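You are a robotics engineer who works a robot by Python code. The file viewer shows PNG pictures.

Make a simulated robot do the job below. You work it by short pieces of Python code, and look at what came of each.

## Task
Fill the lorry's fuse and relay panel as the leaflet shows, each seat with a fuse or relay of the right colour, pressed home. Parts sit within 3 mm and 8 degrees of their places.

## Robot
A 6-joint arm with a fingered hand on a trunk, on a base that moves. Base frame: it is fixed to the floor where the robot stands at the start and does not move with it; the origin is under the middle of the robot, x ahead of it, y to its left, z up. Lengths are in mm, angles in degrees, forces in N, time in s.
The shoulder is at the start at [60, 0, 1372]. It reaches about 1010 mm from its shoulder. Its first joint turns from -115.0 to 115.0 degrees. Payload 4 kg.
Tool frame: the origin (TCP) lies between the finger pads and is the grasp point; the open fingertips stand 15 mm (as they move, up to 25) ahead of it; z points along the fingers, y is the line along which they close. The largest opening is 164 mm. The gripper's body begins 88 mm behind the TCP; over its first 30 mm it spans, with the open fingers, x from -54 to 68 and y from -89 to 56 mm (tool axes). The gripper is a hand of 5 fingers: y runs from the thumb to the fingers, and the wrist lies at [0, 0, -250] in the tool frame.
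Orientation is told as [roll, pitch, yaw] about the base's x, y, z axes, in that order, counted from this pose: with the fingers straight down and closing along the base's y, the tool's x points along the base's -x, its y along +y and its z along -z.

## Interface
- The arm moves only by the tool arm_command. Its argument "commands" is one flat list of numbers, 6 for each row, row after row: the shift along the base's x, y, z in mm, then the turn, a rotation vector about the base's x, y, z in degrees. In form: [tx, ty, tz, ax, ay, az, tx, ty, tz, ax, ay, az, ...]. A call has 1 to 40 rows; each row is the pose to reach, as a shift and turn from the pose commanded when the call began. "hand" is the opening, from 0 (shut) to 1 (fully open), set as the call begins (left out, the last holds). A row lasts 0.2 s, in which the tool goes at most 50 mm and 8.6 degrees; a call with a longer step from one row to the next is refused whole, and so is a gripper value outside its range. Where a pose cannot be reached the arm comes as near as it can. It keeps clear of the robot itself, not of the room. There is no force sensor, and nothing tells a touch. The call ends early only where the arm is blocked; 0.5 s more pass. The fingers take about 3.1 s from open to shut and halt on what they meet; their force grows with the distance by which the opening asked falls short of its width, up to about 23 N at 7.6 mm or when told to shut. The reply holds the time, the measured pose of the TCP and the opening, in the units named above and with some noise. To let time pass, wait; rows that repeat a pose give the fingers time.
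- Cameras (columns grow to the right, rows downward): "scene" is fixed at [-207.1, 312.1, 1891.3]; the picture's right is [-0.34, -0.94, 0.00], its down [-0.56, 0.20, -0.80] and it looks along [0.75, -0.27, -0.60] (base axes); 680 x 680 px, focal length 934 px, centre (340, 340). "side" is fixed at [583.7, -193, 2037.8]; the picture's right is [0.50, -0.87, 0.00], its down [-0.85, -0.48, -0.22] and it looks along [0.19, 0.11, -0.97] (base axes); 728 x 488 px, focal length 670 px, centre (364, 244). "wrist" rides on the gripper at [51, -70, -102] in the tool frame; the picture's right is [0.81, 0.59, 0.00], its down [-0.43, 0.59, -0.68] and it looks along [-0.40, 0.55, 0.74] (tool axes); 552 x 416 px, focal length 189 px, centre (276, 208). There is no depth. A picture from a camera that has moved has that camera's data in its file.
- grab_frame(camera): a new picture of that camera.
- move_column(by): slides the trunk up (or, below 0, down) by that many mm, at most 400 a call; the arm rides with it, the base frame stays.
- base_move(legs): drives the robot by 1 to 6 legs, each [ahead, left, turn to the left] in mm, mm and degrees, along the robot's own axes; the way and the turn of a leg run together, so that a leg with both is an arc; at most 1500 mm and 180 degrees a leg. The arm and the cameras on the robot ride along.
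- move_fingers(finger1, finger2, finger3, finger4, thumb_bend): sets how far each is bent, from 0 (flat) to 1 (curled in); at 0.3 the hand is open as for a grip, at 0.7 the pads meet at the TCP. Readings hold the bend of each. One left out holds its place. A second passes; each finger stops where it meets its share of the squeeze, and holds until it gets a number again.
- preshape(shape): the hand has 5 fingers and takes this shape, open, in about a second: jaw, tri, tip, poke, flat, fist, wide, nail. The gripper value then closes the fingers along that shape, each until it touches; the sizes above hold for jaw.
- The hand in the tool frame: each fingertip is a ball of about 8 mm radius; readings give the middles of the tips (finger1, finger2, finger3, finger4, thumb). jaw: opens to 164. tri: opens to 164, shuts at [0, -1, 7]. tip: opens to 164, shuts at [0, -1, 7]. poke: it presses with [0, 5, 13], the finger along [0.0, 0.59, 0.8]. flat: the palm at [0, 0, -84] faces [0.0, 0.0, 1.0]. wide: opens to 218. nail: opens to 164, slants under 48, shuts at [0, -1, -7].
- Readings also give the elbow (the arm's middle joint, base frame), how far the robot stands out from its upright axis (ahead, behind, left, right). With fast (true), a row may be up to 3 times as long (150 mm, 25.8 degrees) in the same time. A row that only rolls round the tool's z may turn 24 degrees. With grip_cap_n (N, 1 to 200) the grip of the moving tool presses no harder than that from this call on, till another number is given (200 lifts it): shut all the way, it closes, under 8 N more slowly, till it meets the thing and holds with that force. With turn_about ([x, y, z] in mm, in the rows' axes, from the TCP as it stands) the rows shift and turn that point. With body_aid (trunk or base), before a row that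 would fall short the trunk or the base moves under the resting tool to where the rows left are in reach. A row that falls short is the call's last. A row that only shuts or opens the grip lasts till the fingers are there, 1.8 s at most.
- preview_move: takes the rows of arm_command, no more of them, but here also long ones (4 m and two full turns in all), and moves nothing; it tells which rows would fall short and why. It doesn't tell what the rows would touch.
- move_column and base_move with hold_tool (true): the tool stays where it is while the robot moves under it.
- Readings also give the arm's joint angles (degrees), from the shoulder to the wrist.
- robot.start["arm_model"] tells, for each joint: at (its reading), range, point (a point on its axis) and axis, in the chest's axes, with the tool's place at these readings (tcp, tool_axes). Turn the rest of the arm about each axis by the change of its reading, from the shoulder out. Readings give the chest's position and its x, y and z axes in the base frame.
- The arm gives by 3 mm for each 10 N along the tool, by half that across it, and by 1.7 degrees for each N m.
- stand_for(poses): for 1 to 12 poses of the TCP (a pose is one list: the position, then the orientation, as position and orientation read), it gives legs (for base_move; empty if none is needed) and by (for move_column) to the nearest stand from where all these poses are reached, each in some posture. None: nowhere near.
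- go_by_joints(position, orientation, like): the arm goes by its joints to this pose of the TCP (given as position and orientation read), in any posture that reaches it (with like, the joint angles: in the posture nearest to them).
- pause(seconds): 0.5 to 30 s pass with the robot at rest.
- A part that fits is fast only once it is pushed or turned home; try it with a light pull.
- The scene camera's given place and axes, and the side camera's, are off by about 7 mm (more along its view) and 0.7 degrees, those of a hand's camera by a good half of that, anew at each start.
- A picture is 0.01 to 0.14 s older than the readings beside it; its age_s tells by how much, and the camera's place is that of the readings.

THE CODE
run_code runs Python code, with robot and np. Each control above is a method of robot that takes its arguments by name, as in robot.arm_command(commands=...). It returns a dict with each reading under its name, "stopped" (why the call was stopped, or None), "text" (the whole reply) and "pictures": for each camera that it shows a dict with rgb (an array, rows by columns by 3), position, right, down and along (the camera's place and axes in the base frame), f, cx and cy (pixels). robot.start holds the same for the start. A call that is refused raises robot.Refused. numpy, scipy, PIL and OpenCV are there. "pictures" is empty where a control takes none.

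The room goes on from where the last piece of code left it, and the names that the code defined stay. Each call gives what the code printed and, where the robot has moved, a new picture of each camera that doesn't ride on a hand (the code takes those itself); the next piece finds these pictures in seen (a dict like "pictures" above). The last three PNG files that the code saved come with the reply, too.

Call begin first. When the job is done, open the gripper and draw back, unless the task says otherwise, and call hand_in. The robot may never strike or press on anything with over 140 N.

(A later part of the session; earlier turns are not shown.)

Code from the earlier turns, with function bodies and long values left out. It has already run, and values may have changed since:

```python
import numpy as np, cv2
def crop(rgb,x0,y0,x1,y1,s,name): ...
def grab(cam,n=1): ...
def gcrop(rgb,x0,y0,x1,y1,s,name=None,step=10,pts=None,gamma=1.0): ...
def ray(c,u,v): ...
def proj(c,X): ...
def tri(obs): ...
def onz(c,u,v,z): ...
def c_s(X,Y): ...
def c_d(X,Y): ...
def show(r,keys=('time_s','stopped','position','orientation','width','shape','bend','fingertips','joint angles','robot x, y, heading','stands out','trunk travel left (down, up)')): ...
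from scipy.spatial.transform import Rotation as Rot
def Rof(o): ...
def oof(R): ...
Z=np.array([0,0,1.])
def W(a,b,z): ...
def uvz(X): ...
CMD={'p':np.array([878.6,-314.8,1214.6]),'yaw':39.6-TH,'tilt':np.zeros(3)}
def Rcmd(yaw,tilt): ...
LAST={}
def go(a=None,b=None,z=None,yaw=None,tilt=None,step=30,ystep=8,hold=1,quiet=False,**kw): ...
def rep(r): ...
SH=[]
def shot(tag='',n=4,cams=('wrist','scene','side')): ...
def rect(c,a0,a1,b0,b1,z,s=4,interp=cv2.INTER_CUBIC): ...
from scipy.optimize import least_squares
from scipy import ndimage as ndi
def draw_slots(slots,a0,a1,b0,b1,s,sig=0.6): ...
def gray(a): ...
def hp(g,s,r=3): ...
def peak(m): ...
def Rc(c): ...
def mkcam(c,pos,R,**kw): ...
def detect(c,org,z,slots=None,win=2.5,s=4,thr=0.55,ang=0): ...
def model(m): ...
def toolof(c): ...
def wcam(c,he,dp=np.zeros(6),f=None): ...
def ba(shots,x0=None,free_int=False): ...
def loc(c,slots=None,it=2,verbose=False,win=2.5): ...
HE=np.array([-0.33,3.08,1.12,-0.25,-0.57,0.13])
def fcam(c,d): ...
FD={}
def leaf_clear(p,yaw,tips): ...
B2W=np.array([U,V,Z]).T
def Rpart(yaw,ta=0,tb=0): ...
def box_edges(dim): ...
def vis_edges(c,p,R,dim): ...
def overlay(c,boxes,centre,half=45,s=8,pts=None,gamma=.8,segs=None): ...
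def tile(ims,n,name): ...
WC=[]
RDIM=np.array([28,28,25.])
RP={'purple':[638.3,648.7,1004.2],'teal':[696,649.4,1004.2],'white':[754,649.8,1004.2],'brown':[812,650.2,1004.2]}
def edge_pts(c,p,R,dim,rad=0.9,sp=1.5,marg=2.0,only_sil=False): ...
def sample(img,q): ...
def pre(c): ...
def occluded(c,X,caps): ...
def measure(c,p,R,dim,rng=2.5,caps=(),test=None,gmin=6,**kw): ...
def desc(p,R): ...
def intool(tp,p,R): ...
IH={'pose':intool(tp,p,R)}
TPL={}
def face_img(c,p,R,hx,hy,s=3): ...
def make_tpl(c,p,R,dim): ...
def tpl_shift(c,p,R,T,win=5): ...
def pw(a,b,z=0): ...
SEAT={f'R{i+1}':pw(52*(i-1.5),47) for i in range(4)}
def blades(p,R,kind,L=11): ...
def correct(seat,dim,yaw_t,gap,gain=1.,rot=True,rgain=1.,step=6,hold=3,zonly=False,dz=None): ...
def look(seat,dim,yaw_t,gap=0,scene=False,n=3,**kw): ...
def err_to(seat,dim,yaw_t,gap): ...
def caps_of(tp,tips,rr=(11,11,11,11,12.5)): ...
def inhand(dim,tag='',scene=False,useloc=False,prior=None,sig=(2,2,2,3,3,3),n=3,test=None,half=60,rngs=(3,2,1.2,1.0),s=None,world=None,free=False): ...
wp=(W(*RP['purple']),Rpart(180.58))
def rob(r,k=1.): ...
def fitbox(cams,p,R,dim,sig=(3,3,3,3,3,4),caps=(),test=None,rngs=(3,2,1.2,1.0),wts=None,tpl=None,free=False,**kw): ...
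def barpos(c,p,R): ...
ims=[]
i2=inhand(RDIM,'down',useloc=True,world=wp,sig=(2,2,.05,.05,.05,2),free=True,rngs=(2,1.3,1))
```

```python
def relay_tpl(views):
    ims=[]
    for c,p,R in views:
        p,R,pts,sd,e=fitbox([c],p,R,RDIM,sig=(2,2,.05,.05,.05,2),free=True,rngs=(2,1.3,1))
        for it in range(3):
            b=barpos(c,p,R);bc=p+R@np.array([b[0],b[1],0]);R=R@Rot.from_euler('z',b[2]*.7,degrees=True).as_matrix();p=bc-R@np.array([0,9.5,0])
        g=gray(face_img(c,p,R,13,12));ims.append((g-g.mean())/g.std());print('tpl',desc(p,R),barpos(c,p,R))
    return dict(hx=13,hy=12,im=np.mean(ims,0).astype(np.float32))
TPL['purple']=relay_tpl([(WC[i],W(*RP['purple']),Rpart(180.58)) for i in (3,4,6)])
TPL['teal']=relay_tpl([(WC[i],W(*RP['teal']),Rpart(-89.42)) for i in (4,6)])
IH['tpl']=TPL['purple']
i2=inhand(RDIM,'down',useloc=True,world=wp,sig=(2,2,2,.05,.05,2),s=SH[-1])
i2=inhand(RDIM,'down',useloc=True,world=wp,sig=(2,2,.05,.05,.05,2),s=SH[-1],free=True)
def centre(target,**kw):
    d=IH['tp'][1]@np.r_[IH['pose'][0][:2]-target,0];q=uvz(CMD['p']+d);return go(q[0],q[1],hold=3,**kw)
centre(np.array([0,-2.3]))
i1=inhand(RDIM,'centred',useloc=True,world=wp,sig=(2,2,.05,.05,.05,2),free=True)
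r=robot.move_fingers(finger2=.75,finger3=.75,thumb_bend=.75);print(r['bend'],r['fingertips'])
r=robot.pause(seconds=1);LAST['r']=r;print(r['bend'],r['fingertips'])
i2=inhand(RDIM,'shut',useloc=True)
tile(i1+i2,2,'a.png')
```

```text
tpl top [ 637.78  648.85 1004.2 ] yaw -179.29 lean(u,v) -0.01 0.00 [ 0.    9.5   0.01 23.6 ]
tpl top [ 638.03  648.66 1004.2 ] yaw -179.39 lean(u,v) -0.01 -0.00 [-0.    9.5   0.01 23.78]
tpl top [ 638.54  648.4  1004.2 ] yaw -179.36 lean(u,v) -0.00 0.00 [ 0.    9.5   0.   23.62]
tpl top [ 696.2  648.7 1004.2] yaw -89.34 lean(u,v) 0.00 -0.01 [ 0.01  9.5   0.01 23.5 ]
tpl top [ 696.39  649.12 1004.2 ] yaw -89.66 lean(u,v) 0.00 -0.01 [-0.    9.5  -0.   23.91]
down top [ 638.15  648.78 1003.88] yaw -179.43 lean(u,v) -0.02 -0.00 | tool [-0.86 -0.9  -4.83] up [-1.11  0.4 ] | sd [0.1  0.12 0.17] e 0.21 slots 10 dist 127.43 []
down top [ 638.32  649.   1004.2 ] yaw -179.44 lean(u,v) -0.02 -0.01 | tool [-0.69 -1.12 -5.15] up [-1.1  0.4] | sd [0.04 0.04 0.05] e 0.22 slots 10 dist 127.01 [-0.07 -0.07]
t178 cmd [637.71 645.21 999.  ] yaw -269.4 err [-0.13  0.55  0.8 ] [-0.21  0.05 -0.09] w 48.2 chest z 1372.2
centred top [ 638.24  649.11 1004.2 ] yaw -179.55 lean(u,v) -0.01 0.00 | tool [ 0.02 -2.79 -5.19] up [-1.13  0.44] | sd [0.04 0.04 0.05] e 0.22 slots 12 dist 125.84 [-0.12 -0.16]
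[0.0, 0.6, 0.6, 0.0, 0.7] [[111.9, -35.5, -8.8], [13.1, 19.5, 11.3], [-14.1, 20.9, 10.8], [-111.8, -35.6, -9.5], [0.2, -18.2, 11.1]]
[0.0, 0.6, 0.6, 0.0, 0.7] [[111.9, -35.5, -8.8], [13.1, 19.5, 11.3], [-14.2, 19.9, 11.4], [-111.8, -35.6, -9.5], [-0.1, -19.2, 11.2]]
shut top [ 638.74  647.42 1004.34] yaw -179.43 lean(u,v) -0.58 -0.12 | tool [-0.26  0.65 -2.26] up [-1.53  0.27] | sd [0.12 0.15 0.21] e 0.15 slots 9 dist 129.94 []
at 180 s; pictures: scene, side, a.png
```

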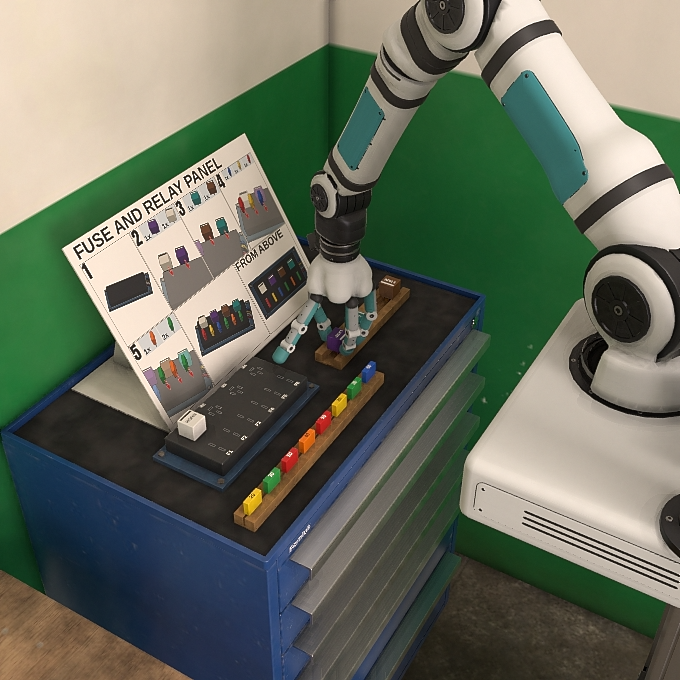

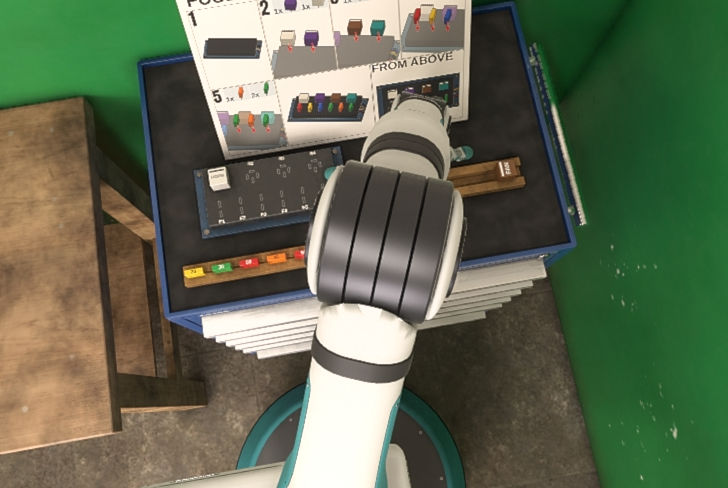

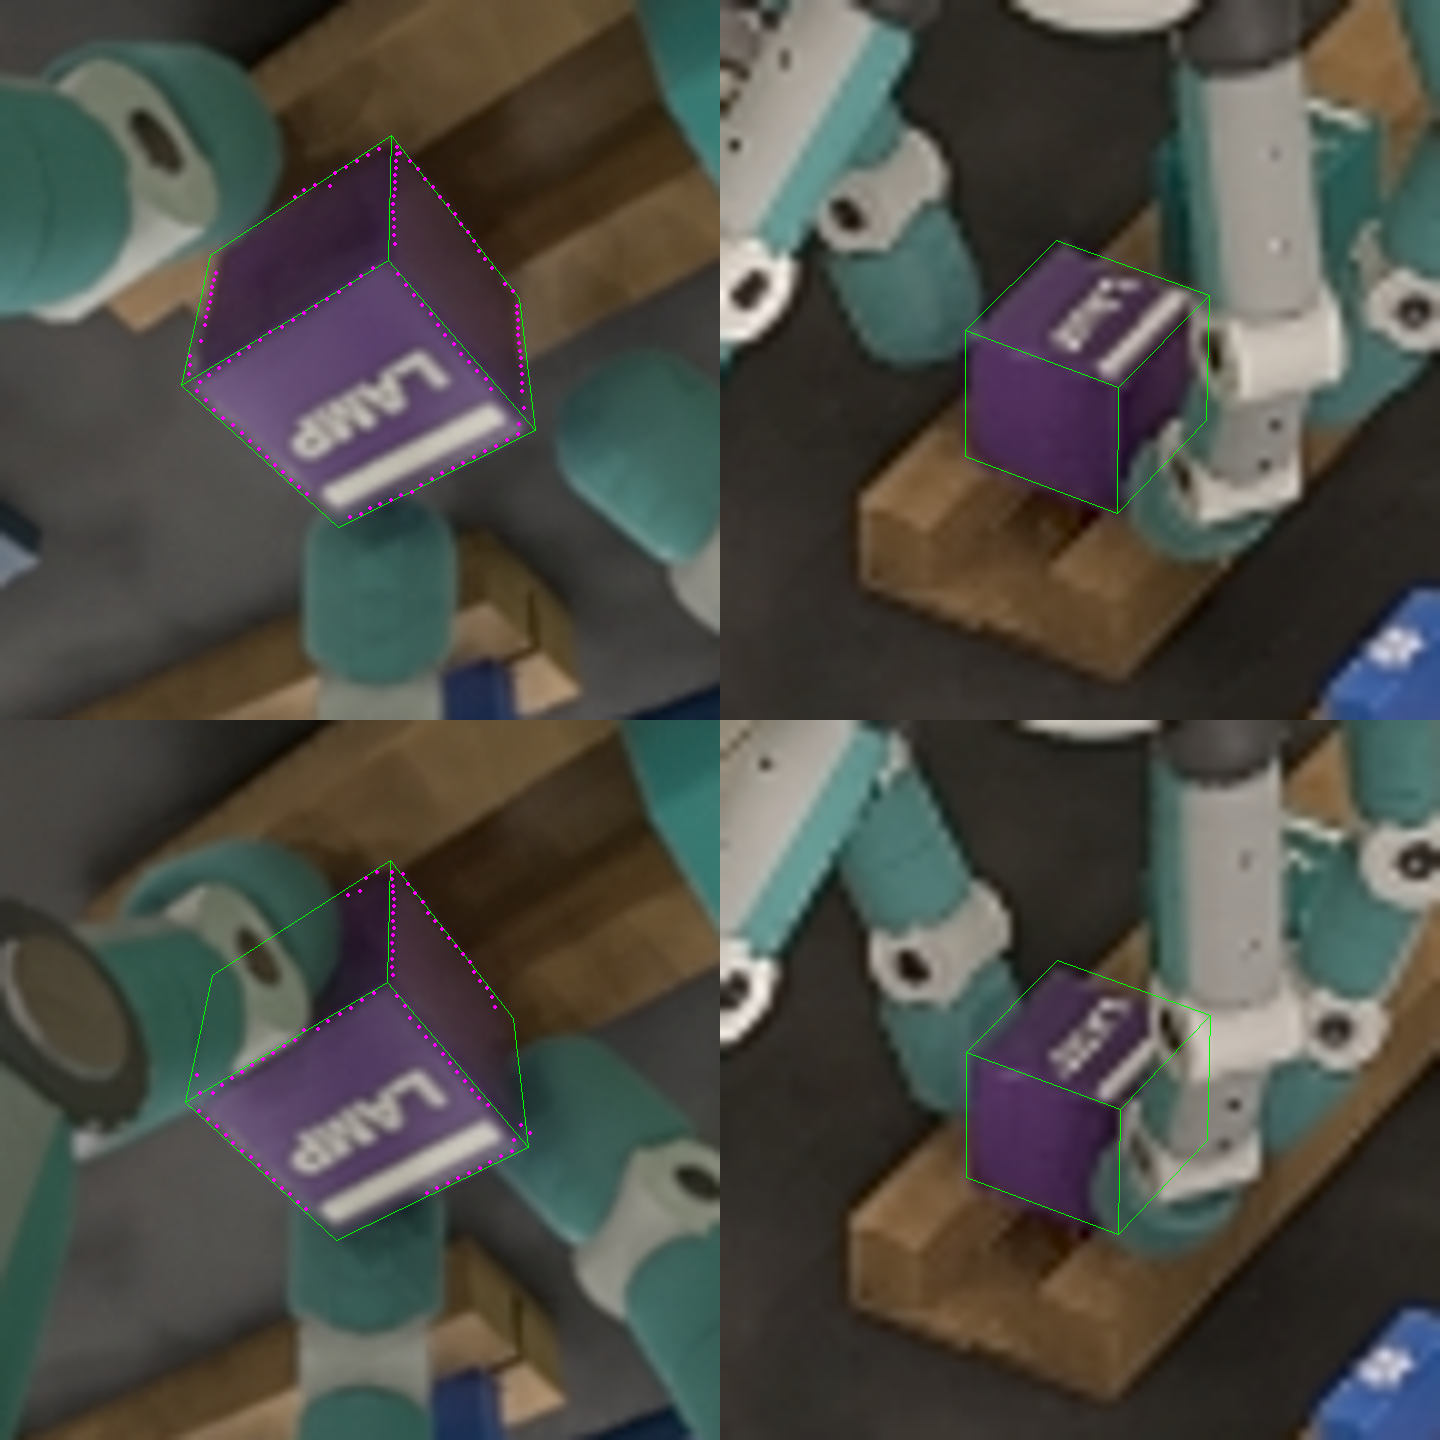

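```python
print(uvz(IH['tp'][0]-CMD['p']))
q=uvz(CMD['p']);go(q[0],q[1]+2.5,q[2]+3,hold=2)
go(z=1018,step=5,hold=0,quiet=True);r=go(z=1060,step=12,hold=2);print(r['fingertips'])
i1=inhand(RDIM,'lifted',useloc=True)
go(560,620,1065,-180,step=25,hold=0,quiet=True)
go(470,640,1060,-90,step=25,hold=0,quiet=True)
ims=[]
for yw in (-35,-45):
    go(450,650,1048,yw,hold=4)
    inhand(RDIM,'w',useloc=True,n=6);d0=IH['dist']
    ims+=inhand(RDIM,'w+s',useloc=True,s=SH[-1],scene=True,free=True);print('dray',IH['dist']-d0)
tile(ims,2,'a.png')
```

```text
[1.24 2.85 3.08]
t181 cmd [ 637.71  647.71 1002.  ] yaw -269.4 err [-0.48  0.93  1.  ] [-0.11  0.05 -0.1 ] w 99.3 chest z 1369.6
t183 cmd [ 637.71  647.71 1060.  ] yaw -269.4 err [-0.36 -0.98  0.2 ] [-0.11  0.05 -0.1 ] w 100.0 chest z 1369.7
[[111.9, -35.5, -8.8], [13.7, 20.8, 11.2], [-12.9, 21.3, 10.2], [-111.8, -35.6, -9.5], [0.6, -18.3, 11.4]]
lifted top [ 637.84  645.81 1061.73] yaw -179.08 lean(u,v) 0.02 -1.03 | tool [-0.3   2.07 -1.34] up [-0.97  1.31] | sd [0.11 0.15 0.2 ] e 0.12 slots 15 dist 131.40 []
t192 cmd [ 450.  650. 1048.] yaw -35.0 err [ 0.27 -1.    0.5 ] [-0.05  0.08 -0.1 ] w 100.9 chest z 1372.4
w top [ 448.88  650.01 1049.86] yaw 55.54 lean(u,v) 0.33 2.40 | tool [ 0.05  1.68 -2.04] up [-1.45  1.68] | sd [0.08 0.18 0.23] e 0.14 slots 10 dist 130.53 []
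w+s top [ 448.45  651.09 1048.48] yaw 55.50 lean(u,v) 0.67 2.18 | tool [-0.61  2.64 -0.65] up [-1.46  1.28] | sd [0.05 0.1  0.12] e 0.13 slots 10 dist 132.34 [0.32 0.21 0.15]
dray 1.8081023937517955
t193 cmd [ 450.  650. 1048.] yaw -45.0 err [-1.41 -0.53  1.5 ] [-0.01 -0.17  0.2 ] w 100.9 chest z 1372.3
w top [ 448.26  650.6  1050.77] yaw 45.94 lean(u,v) 0.81 2.41 | tool [ 0.02  1.7  -2.  ] up [-1.54  1.51] | sd [0.05 0.18 0.22] e 0.12 slots 6 dist 130.58 []
w+s top [ 448.03  651.74 1049.36] yaw 45.87 lean(u,v) 1.04 2.23 | tool [-0.65  2.66 -0.59] up [-1.57  1.22] | sd [0.04 0.11 0.12] e 0.13 slots 6 dist 132.41 [0.32 0.25 0.21]
dray 1.8234321609365907
at 193 s; pictures: scene, side, a.png
```

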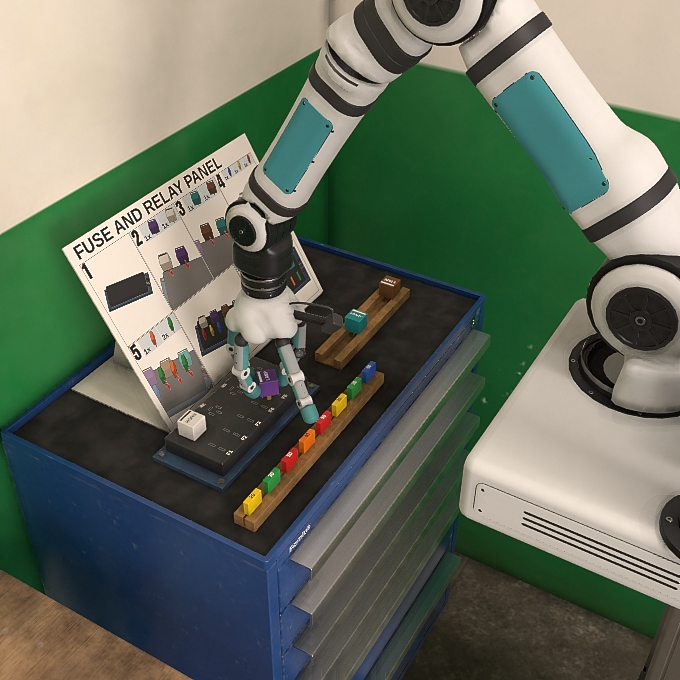

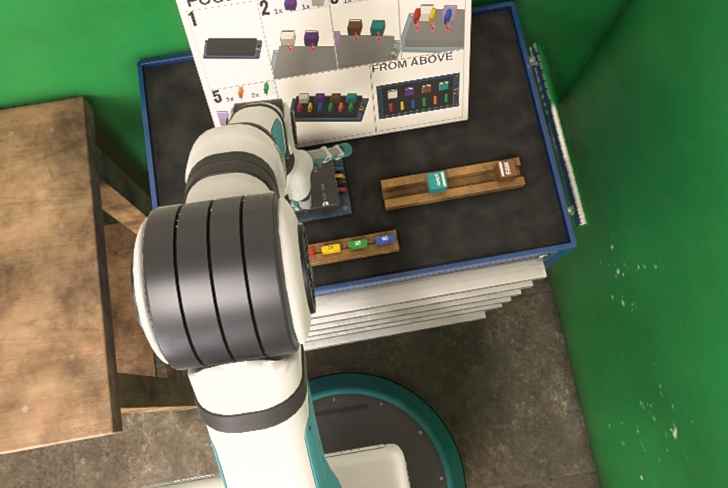

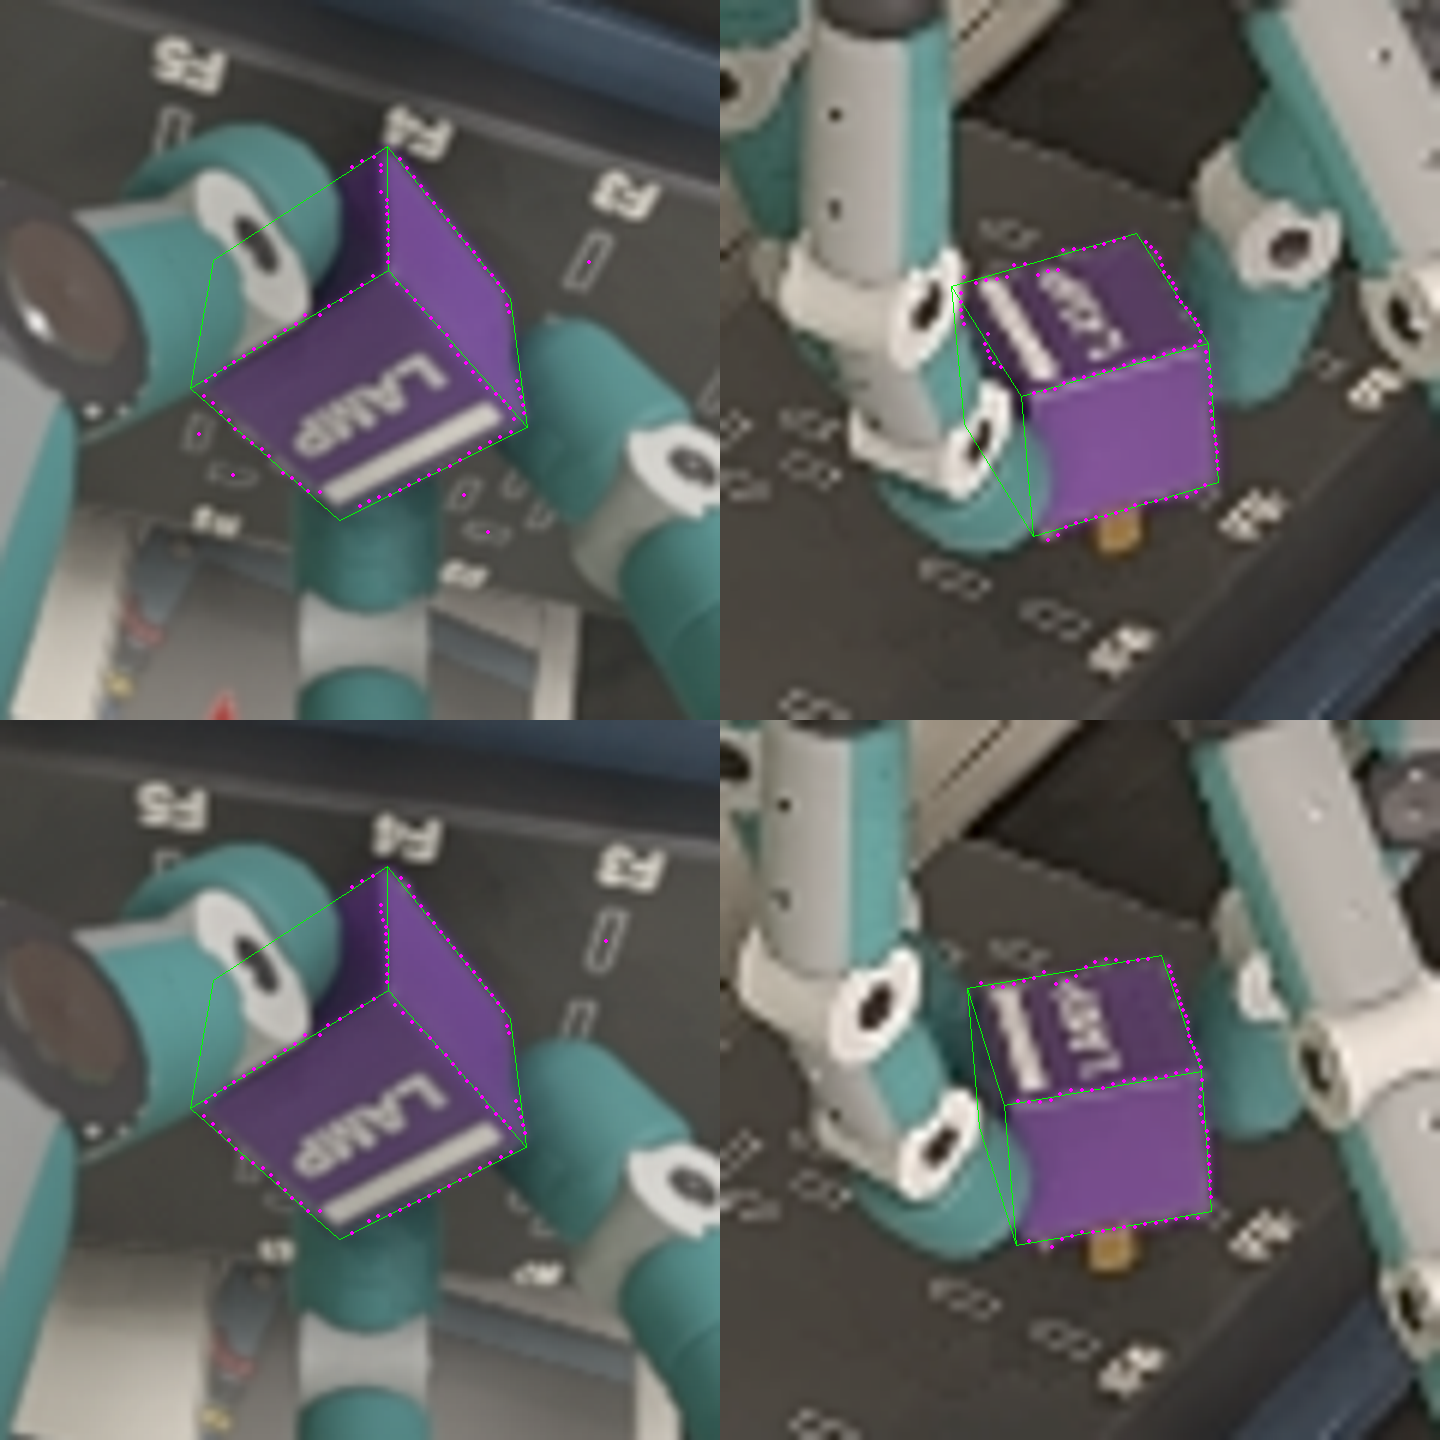

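```python
def hover(seat,dim,yaw_t,fixd,yaw_tool,z=1050):
    Rt=Rcmd(yaw_tool,CMD['tilt']);q=uvz(SEAT[seat]-Rt@IH['pose'][0]);go(q[0],q[1],z,yaw_tool,step=20,hold=3,quiet=True)
    IH['dray']=0;look(seat,dim,yaw_t);IH['dray']=fixd-IH['dist'];look(seat,dim,yaw_t,s=SH[-1])
    correct(seat,dim,yaw_t,7,rgain=.9)
    look(seat,dim,yaw_t);correct(seat,dim,yaw_t,3.5,rgain=.6,gain=.9)
    ds=[]
    for i in range(2):
        ims=look(seat,dim,yaw_t,n=4);ds.append(IH['dist']);IH['dray']=fixd-np.mean(ds)
        if i==0: look(seat,dim,yaw_t,s=SH[-1]);correct(seat,dim,yaw_t,3,rot=False,gain=.7)
    print('dray',IH['dray']);return ims
def give(): return uvz(IH['tp'][0]-CMD['p'])[2]
def tipz(seat,dim): return -err_to(seat,dim,0,0)[0][2]
def enter(seat,dim,yaw_t,nmax=9):
    for k in range(nmax):
        tz=tipz(seat,dim)
        correct(seat,dim,yaw_t,0,gain=.6 if tz>-.3 else .2,rot=False,dz=-1.2 if tz>1.8 else -1.0,hold=2)
        ims=look(seat,dim,yaw_t)
        tz=tipz(seat,dim)
        if tz<-2.2: print('entered');return True,ims
        if give()>2.5: print('blocked');return False,ims
    return False,ims
ims=hover('R2',RDIM,.58,132.37,-89.4)
tile(ims+[cv2.resize(SH[-1]['wrist']['rgb'],None,fx=1.3,fy=1.3)],2,'a.png')
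```

```text
cmd [ 398.12  706.56 1050.  ] | tip-seat [-1.96 -2.13 20.84] rot [-1.26  2.61  1.09] | tcp-cmd [ 0.09 -0.7   0.19] | tool [-0.22  2.04 -1.51] [-1.73  1.16] slots 11
cmd [ 398.12  706.56 1050.  ] | tip-seat [-1.54 -1.56 20.01] rot [-1.28  2.59  1.06] | tcp-cmd [ 0.09 -0.7   0.19] | tool [-0.2   2.01 -1.56] [-1.71  1.18] slots 11
cmd [ 398.19  707.41 1036.96] | tip-seat [-0.16  0.39  7.33] rot [-0.76  0.07  0.01] | tcp-cmd [0.   0.37 0.07] | tool [-0.01  1.73 -2.01] [-1.33  1.74] slots 10
cmd [ 398.31  706.78 1033.5 ] | tip-seat [0.85 0.93 4.16] rot [-0.03 -0.15  0.01] | tcp-cmd [0.73 1.03 0.42] | tool [-0.04  1.78 -1.93] [-1.33  1.59] slots 10
cmd [ 398.31  706.78 1033.5 ] | tip-seat [1.06 1.22 3.77] rot [-0.03 -0.15  0.01] | tcp-cmd [0.73 1.03 0.42] | tool [-0.05  1.78 -1.93] [-1.33  1.59] slots 10
cmd [ 397.57  705.93 1032.96] | tip-seat [-0.52 -0.75  3.32] rot [ 0.07 -0.16 -0.15] | tcp-cmd [-0.04 -0.06  0.42] | tool [ 0.02  1.71 -2.01] [-1.32  1.5 ] slots 9
dray 1.7315519813482183
at 199 s; pictures: scene, side, a.png
```

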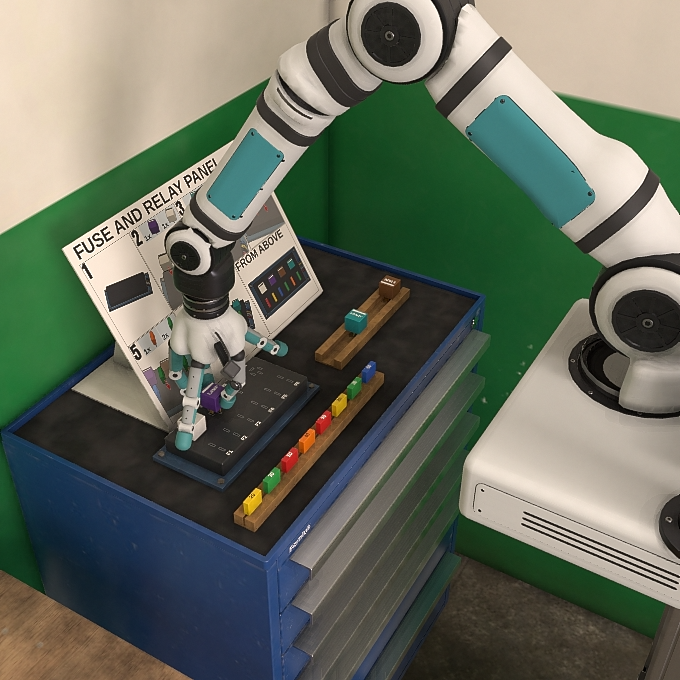

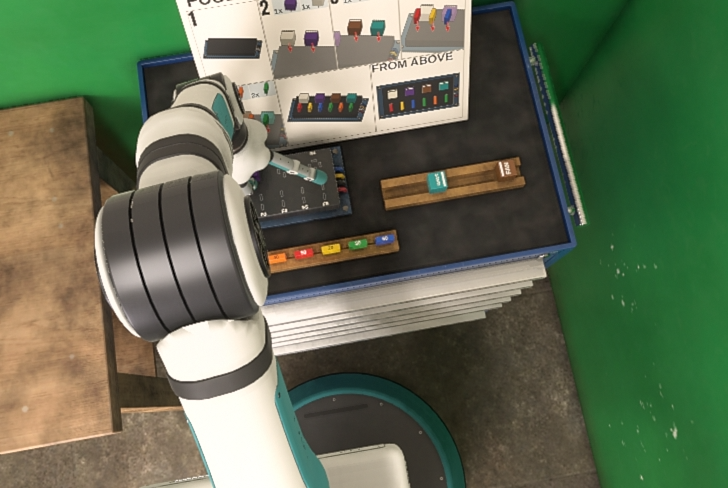

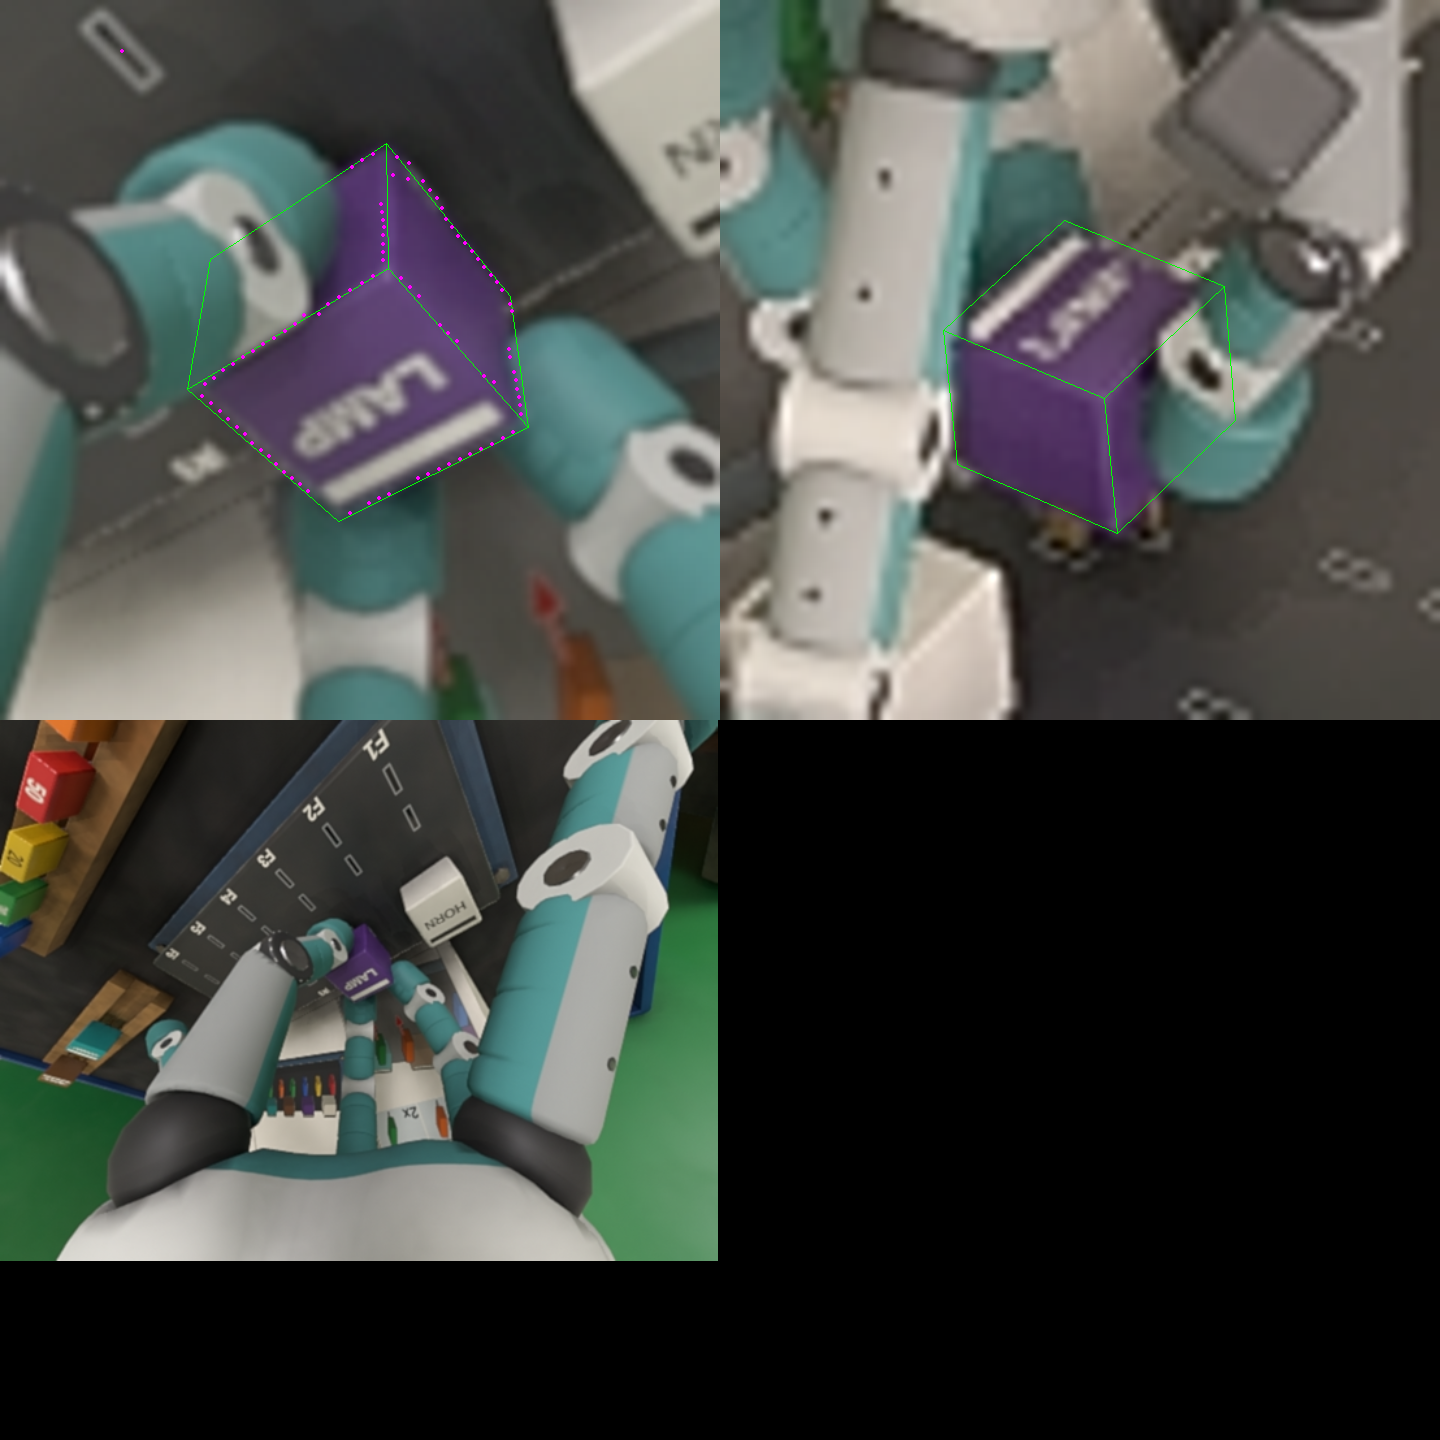

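```python
def enter(seat,dim,yaw_t,nmax=9,hist=None):
    hist=hist if hist is not None else []
    for k in range(nmax):
        e=err_to(seat,dim,yaw_t,0)[0];q=uvz(CMD['p']);tz=-e[2]
        if tz>.4 or not hist: hist.append(q[:2]+e[:2])
        t=np.mean(hist[-5:],0)
        go(t[0],t[1],q[2]-(1.3 if tz>2 else 1.0),hold=2,quiet=True)
        ims=look(seat,dim,yaw_t);tz=tipz(seat,dim)
        if tz<-2.2: print('entered');return True,ims
        if give()>2.8: print('blocked');return False,ims
    return False,ims
ok,ims=enter('R2',RDIM,.58,hist=[np.array([398.31-1.06,706.78-1.22]),np.array([398.19-.05,707.41-.7])])
tile(ims,2,'a.png')
```

```text
cmd [ 397.82  706.32 1031.66] | tip-seat [ 0.56 -0.79  1.91] rot [-0.1  -0.23 -0.14] | tcp-cmd [ 0.62 -0.54  0.5 ] | tool [-0.06  1.82 -1.87] [-1.22  1.61] slots 8
cmd [ 397.68  706.51 1030.66] | tip-seat [-0.31 -0.68  0.92] rot [-0.02 -0.18 -0.2 ] | tcp-cmd [ 0.05 -0.51  0.32] | tool [ 0.06  1.67 -2.07] [-1.3   1.54] slots 8
cmd [ 397.75  706.65 1029.66] | tip-seat [0.78 0.18 0.52] rot [-0.15 -0.31 -0.16] | tcp-cmd [0.83 0.09 1.16] | tool [-0.09  1.86 -1.82] [-1.16  1.58] slots 8
cmd [ 397.69  706.83 1028.66] | tip-seat [-0.03 -0.02 -0.7 ] rot [-0.09 -0.3  -0.25] | tcp-cmd [ 0.26 -0.13  0.64] | tool [ 0.08  1.68 -2.12] [-1.16  1.68] slots 8
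cmd [ 397.69  706.83 1027.66] | tip-seat [-0.03  0.04 -1.34] rot [-0.09  0.91  0.04] | tcp-cmd [ 0.89 -0.15  0.94] | tool [-0.06  1.76 -2.17] [-2.33  1.65] slots 10
cmd [ 397.69  706.83 1026.66] | tip-seat [-0.05  0.03 -1.59] rot [0.39 0.64 0.01] | tcp-cmd [ 0.78 -0.41  1.51] | tool [ 0.02  1.71 -2.35] [-2.07  1.21] slots 8
cmd [ 397.69  706.83 1025.66] | tip-seat [ 0.06 -0.02 -2.43] rot [ 0.35  0.36 -0.08] | tcp-cmd [ 0.66 -0.59  1.69] | tool [-0.04  1.86 -2.32] [-1.81  1.37] slots 10
entered
at 203 s; pictures: scene, side, a.png
```

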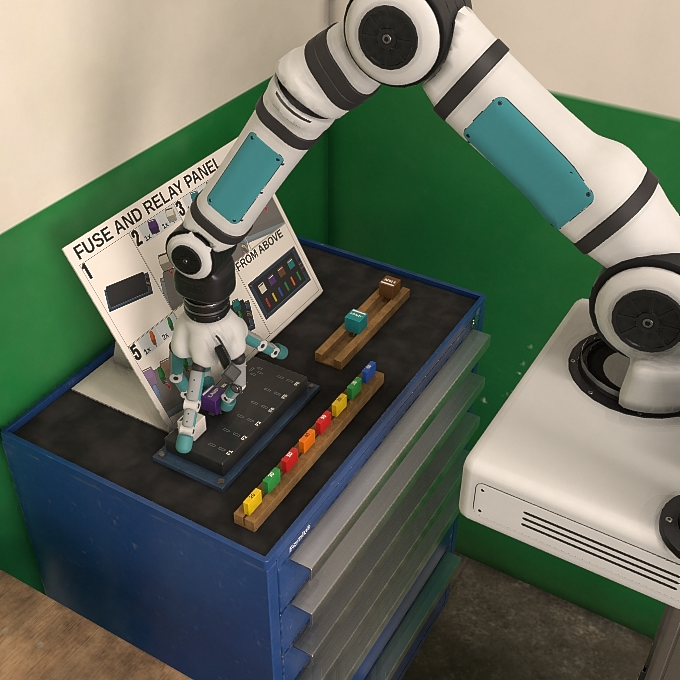

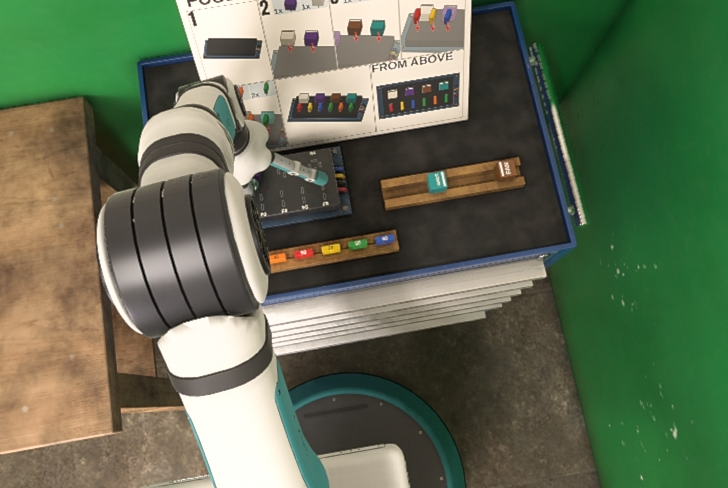

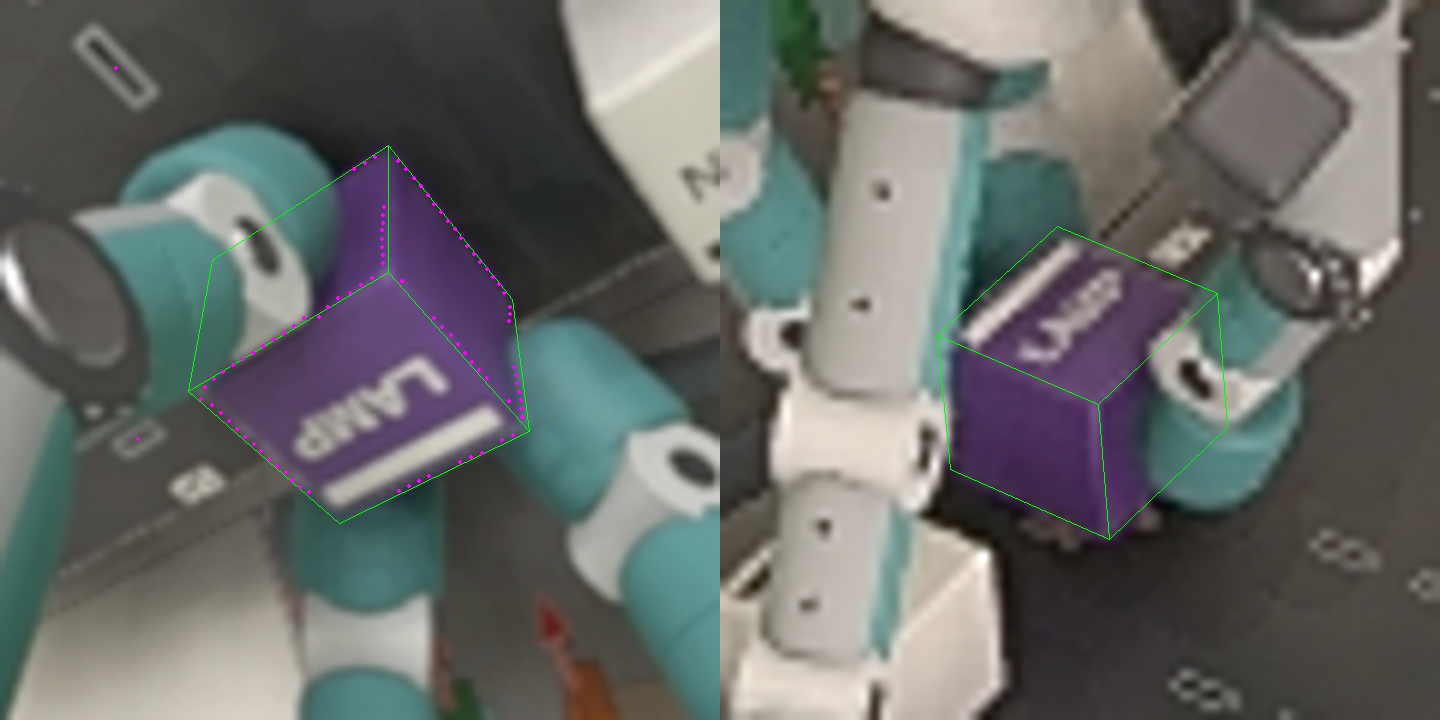

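```python
def push(seat,dim,yaw_t,maxgive=9.5,maxslip=3,dz=2,nmax=14):
    z0=IH['pose'][0][2]
    for k in range(nmax):
        go(z=uvz(CMD['p'])[2]-dz,hold=2,quiet=True)
        ims=look(seat,dim,yaw_t)
        if give()>maxgive: print('give limit');break
        if z0-IH['pose'][0][2]>maxslip: print('slip');break
    print(LAST['r']['fingertips']);return ims
ims=push('R2',RDIM,.58,maxgive=9)
tile(ims,2,'a.png')
```

```text
cmd [ 397.69  706.83 1023.66] | tip-seat [ 0.06  0.18 -3.36] rot [ 0.18  1.09 -0.05] | tcp-cmd [ 1.08 -0.32  2.59] | tool [-0.08  1.9  -2.49] [-2.51  1.46] slots 8
cmd [ 397.69  706.83 1021.66] | tip-seat [-0.06  0.23 -4.44] rot [-0.62  1.39  0.17] | tcp-cmd [1.12 0.15 3.3 ] | tool [-0.11  1.99 -2.69] [-2.78  2.19] slots 10
cmd [ 397.69  706.83 1019.66] | tip-seat [-0.02  0.15 -5.05] rot [-0.55  0.84  0.22] | tcp-cmd [ 0.83 -0.07  4.57] | tool [-0.1   2.09 -2.82] [-2.23  2.24] slots 8
cmd [ 397.69  706.83 1017.66] | tip-seat [-0.02  0.23 -5.79] rot [-0.65  0.41 -0.05] | tcp-cmd [ 0.6  -0.03  5.51] | tool [-0.06  2.2  -3.12] [-1.85  2.42] slots 8
cmd [ 397.69  706.83 1015.66] | tip-seat [-0.04  0.22 -6.6 ] rot [-1.09  0.22  0.12] | tcp-cmd [0.46 0.08 6.49] | tool [-0.08  2.35 -3.33] [-1.68  2.76] slots 8
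cmd [ 397.69  706.83 1013.66] | tip-seat [  0.08   0.21 -10.22] rot [-1.24 -0.39 -0.09] | tcp-cmd [0.2  0.18 5.07] | tool [-0.06  2.33 -3.13] [-1.09  2.77] slots 8
cmd [ 397.69  706.83 1011.66] | tip-seat [  0.12   0.44 -10.71] rot [-0.22  0.27 -0.18] | tcp-cmd [ 0.4  -0.14  6.44] | tool [-0.32  2.25 -3.27] [-1.76  1.92] slots 9
cmd [ 397.69  706.83 1009.66] | tip-seat [  0.01   0.28 -10.69] rot [-0.19  0.76 -0.09] | tcp-cmd [ 0.65 -0.03  7.94] | tool [-0.28  1.98 -3.79] [-2.23  1.89] slots 9
cmd [ 397.69  706.83 1007.66] | tip-seat [  0.1    0.28 -10.93] rot [-0.46  0.7  -0.06] | tcp-cmd [ 0.52 -0.07  9.44] | tool [-0.47  2.19 -4.04] [-2.2   2.08] slots 9
give limit
[[111.9, -35.9, -10.1], [13.1, 21.1, 10.8], [-12.5, 21.0, 10.1], [-111.8, -35.6, -9.5], [0.4, -16.7, 11.5]]
at 210 s; pictures: scene, side, a.png
```

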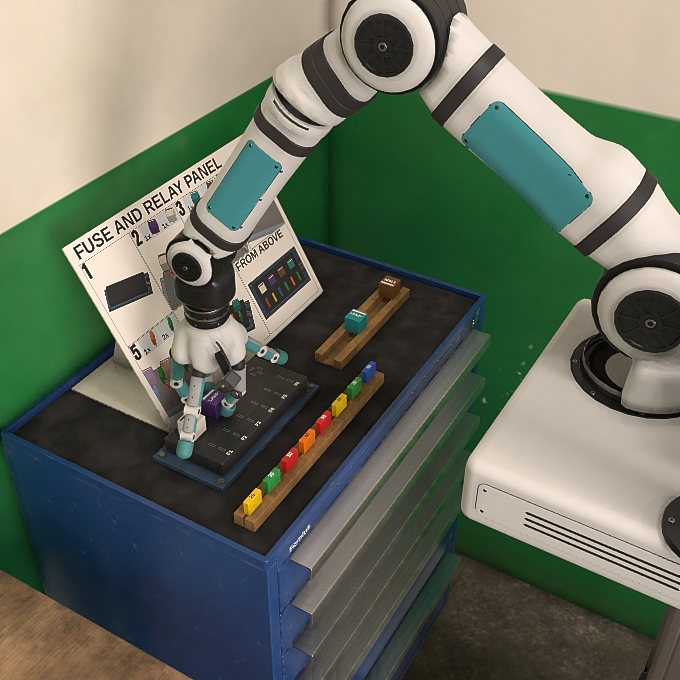

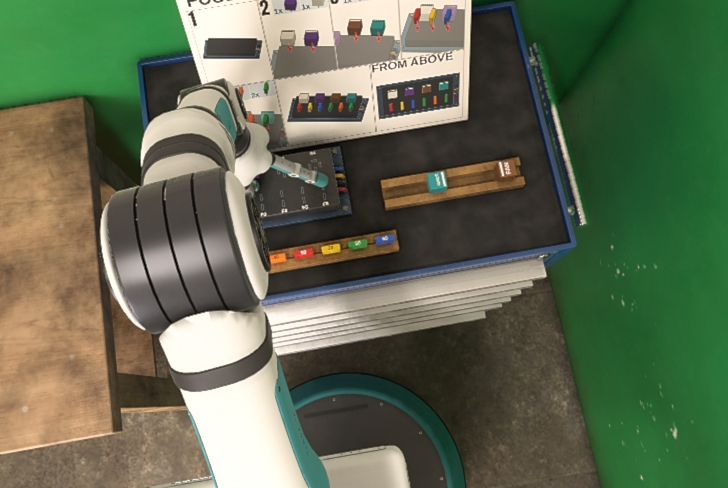

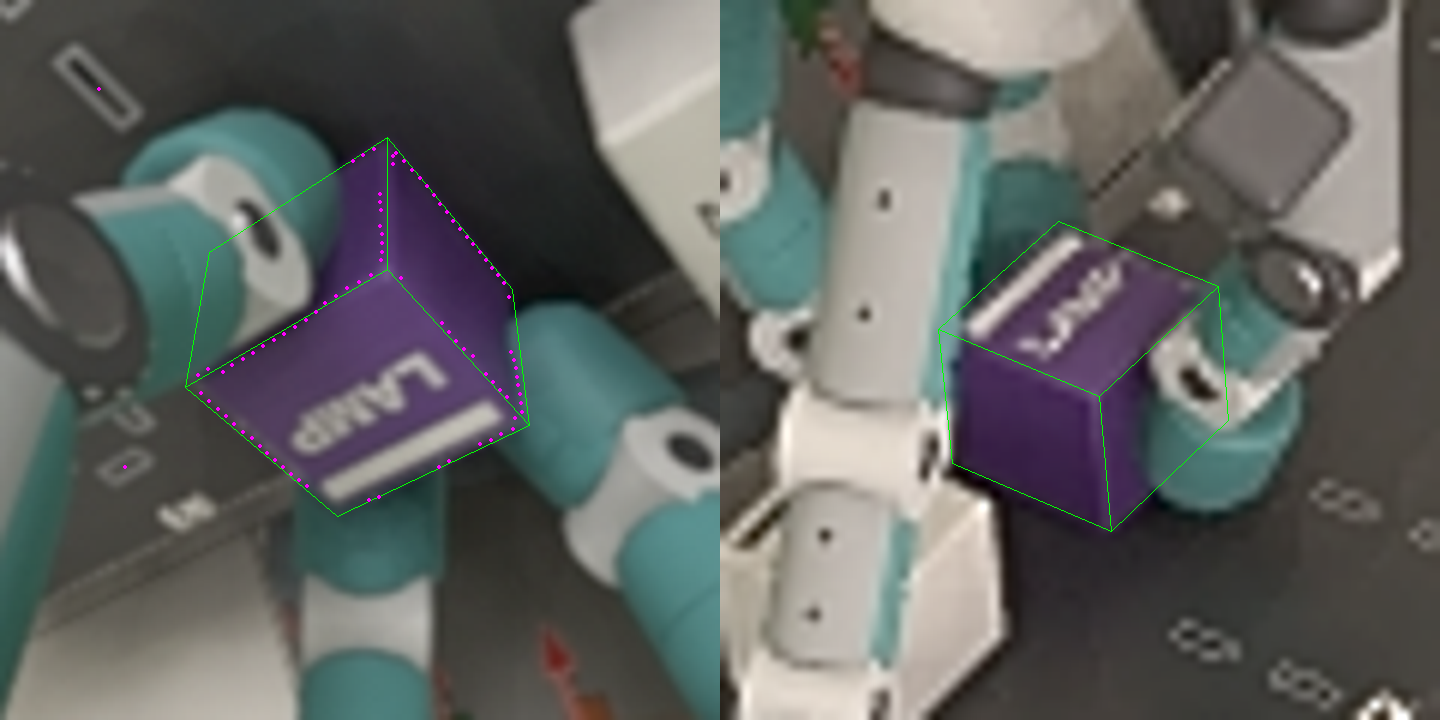

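```python
def release(seat,dim,yaw_t,openb=.57,up=1062):
    zt=uvz(IH['tp'][0])[2]
    go(z=zt+3.2,step=3,hold=3,quiet=True);look(seat,dim,yaw_t)
    go(z=zt-.5,step=3,hold=2,quiet=True);look(seat,dim,yaw_t)
    wp=(IH['praw'],IH['R'])
    r=robot.move_fingers(finger2=openb,finger3=openb,thumb_bend=openb);LAST['r']=r;print(r['fingertips'])
    ims=look(seat,dim,yaw_t,world=wp)
    go(z=uvz(CMD['p'])[2]+20,step=7,hold=0,quiet=True);go(z=up,step=15,hold=1,quiet=True)
    return ims
i1=release('R2',RDIM,.58)
go(520,640,1070,-80,hold=0,quiet=True)
r=robot.preshape(shape='tri')
IH.clear()
go(811.5+2.3,650.3,1065,0.6,hand=.29,hold=6);print(LAST['r']['joint angles'])
go(z=1036,step=12,hold=3)
wp=(W(811.7,650.3,1004.2),Rpart(90.58))
i2=inhand(RDIM,'hover',world=wp,sig=(2,2,.1,.1,.1,2),free=True,rngs=(2.5,1.5,1));print(barpos(IH['c'],IH['p'],IH['R']))
HV=(IH['c'],IH['p'],IH['R'])
tile(i1+i2,2,'a.png')
```

```text
cmd [ 397.69  706.83 1020.3 ] | tip-seat [  0.01   0.23 -10.66] rot [-0.19  0.65 -0.27] | tcp-cmd [ 0.83 -0.06 -1.06] | tool [ 0.01  1.91 -2.22] [-2.09  1.58] slots 9
cmd [ 397.69  706.83 1016.6 ] | tip-seat [  0.03   0.24 -10.78] rot [-0.26  0.69 -0.2 ] | tcp-cmd [0.55 0.02 1.99] | tool [-0.33  1.9  -2.73] [-2.2   1.69] slots 8
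[[111.9, -35.9, -10.1], [22.3, 30.5, 7.9], [-22.6, 29.8, 8.9], [-111.8, -35.6, -9.5], [1.1, -36.4, 6.6]]
cmd [ 397.69  706.83 1016.6 ] | tip-seat [  0.17   0.04 -10.67] rot [-0.5   0.33 -0.61] | tcp-cmd [0.15 0.32 1.54] | tool [-0.64  1.57 -3.28] [-1.81  2.03] slots 7
t222 cmd [ 813.8  650.3 1065. ] yaw 0.6 err [-1.01 -1.57 -0.5 ] [-0.09 -0.07 -0.02] w 47.9 chest z 1371.3
[37.0, 48.1, 0.0, 87.6, -0.6, 42.2, -127.0]
t224 cmd [ 813.8  650.3 1036. ] yaw 0.6 err [-0.52 -0.03  0.7 ] [-0.09 -0.07 -0.02] w 47.9 chest z 1371.3
hover top [ 812.07  650.88 1004.2 ] yaw 89.69 lean(u,v) -0.01 0.02 | tool [-0.03  2.28 32.2 ] up [-1.33 -1.45] | sd [0.08 0.07 0.1 ] e 0.11 slots 0 dist 158.33 [0.07 0.  ]
[ 0.61  9.55  1.16 24.28]
at 224 s; pictures: scene, side, a.png
```

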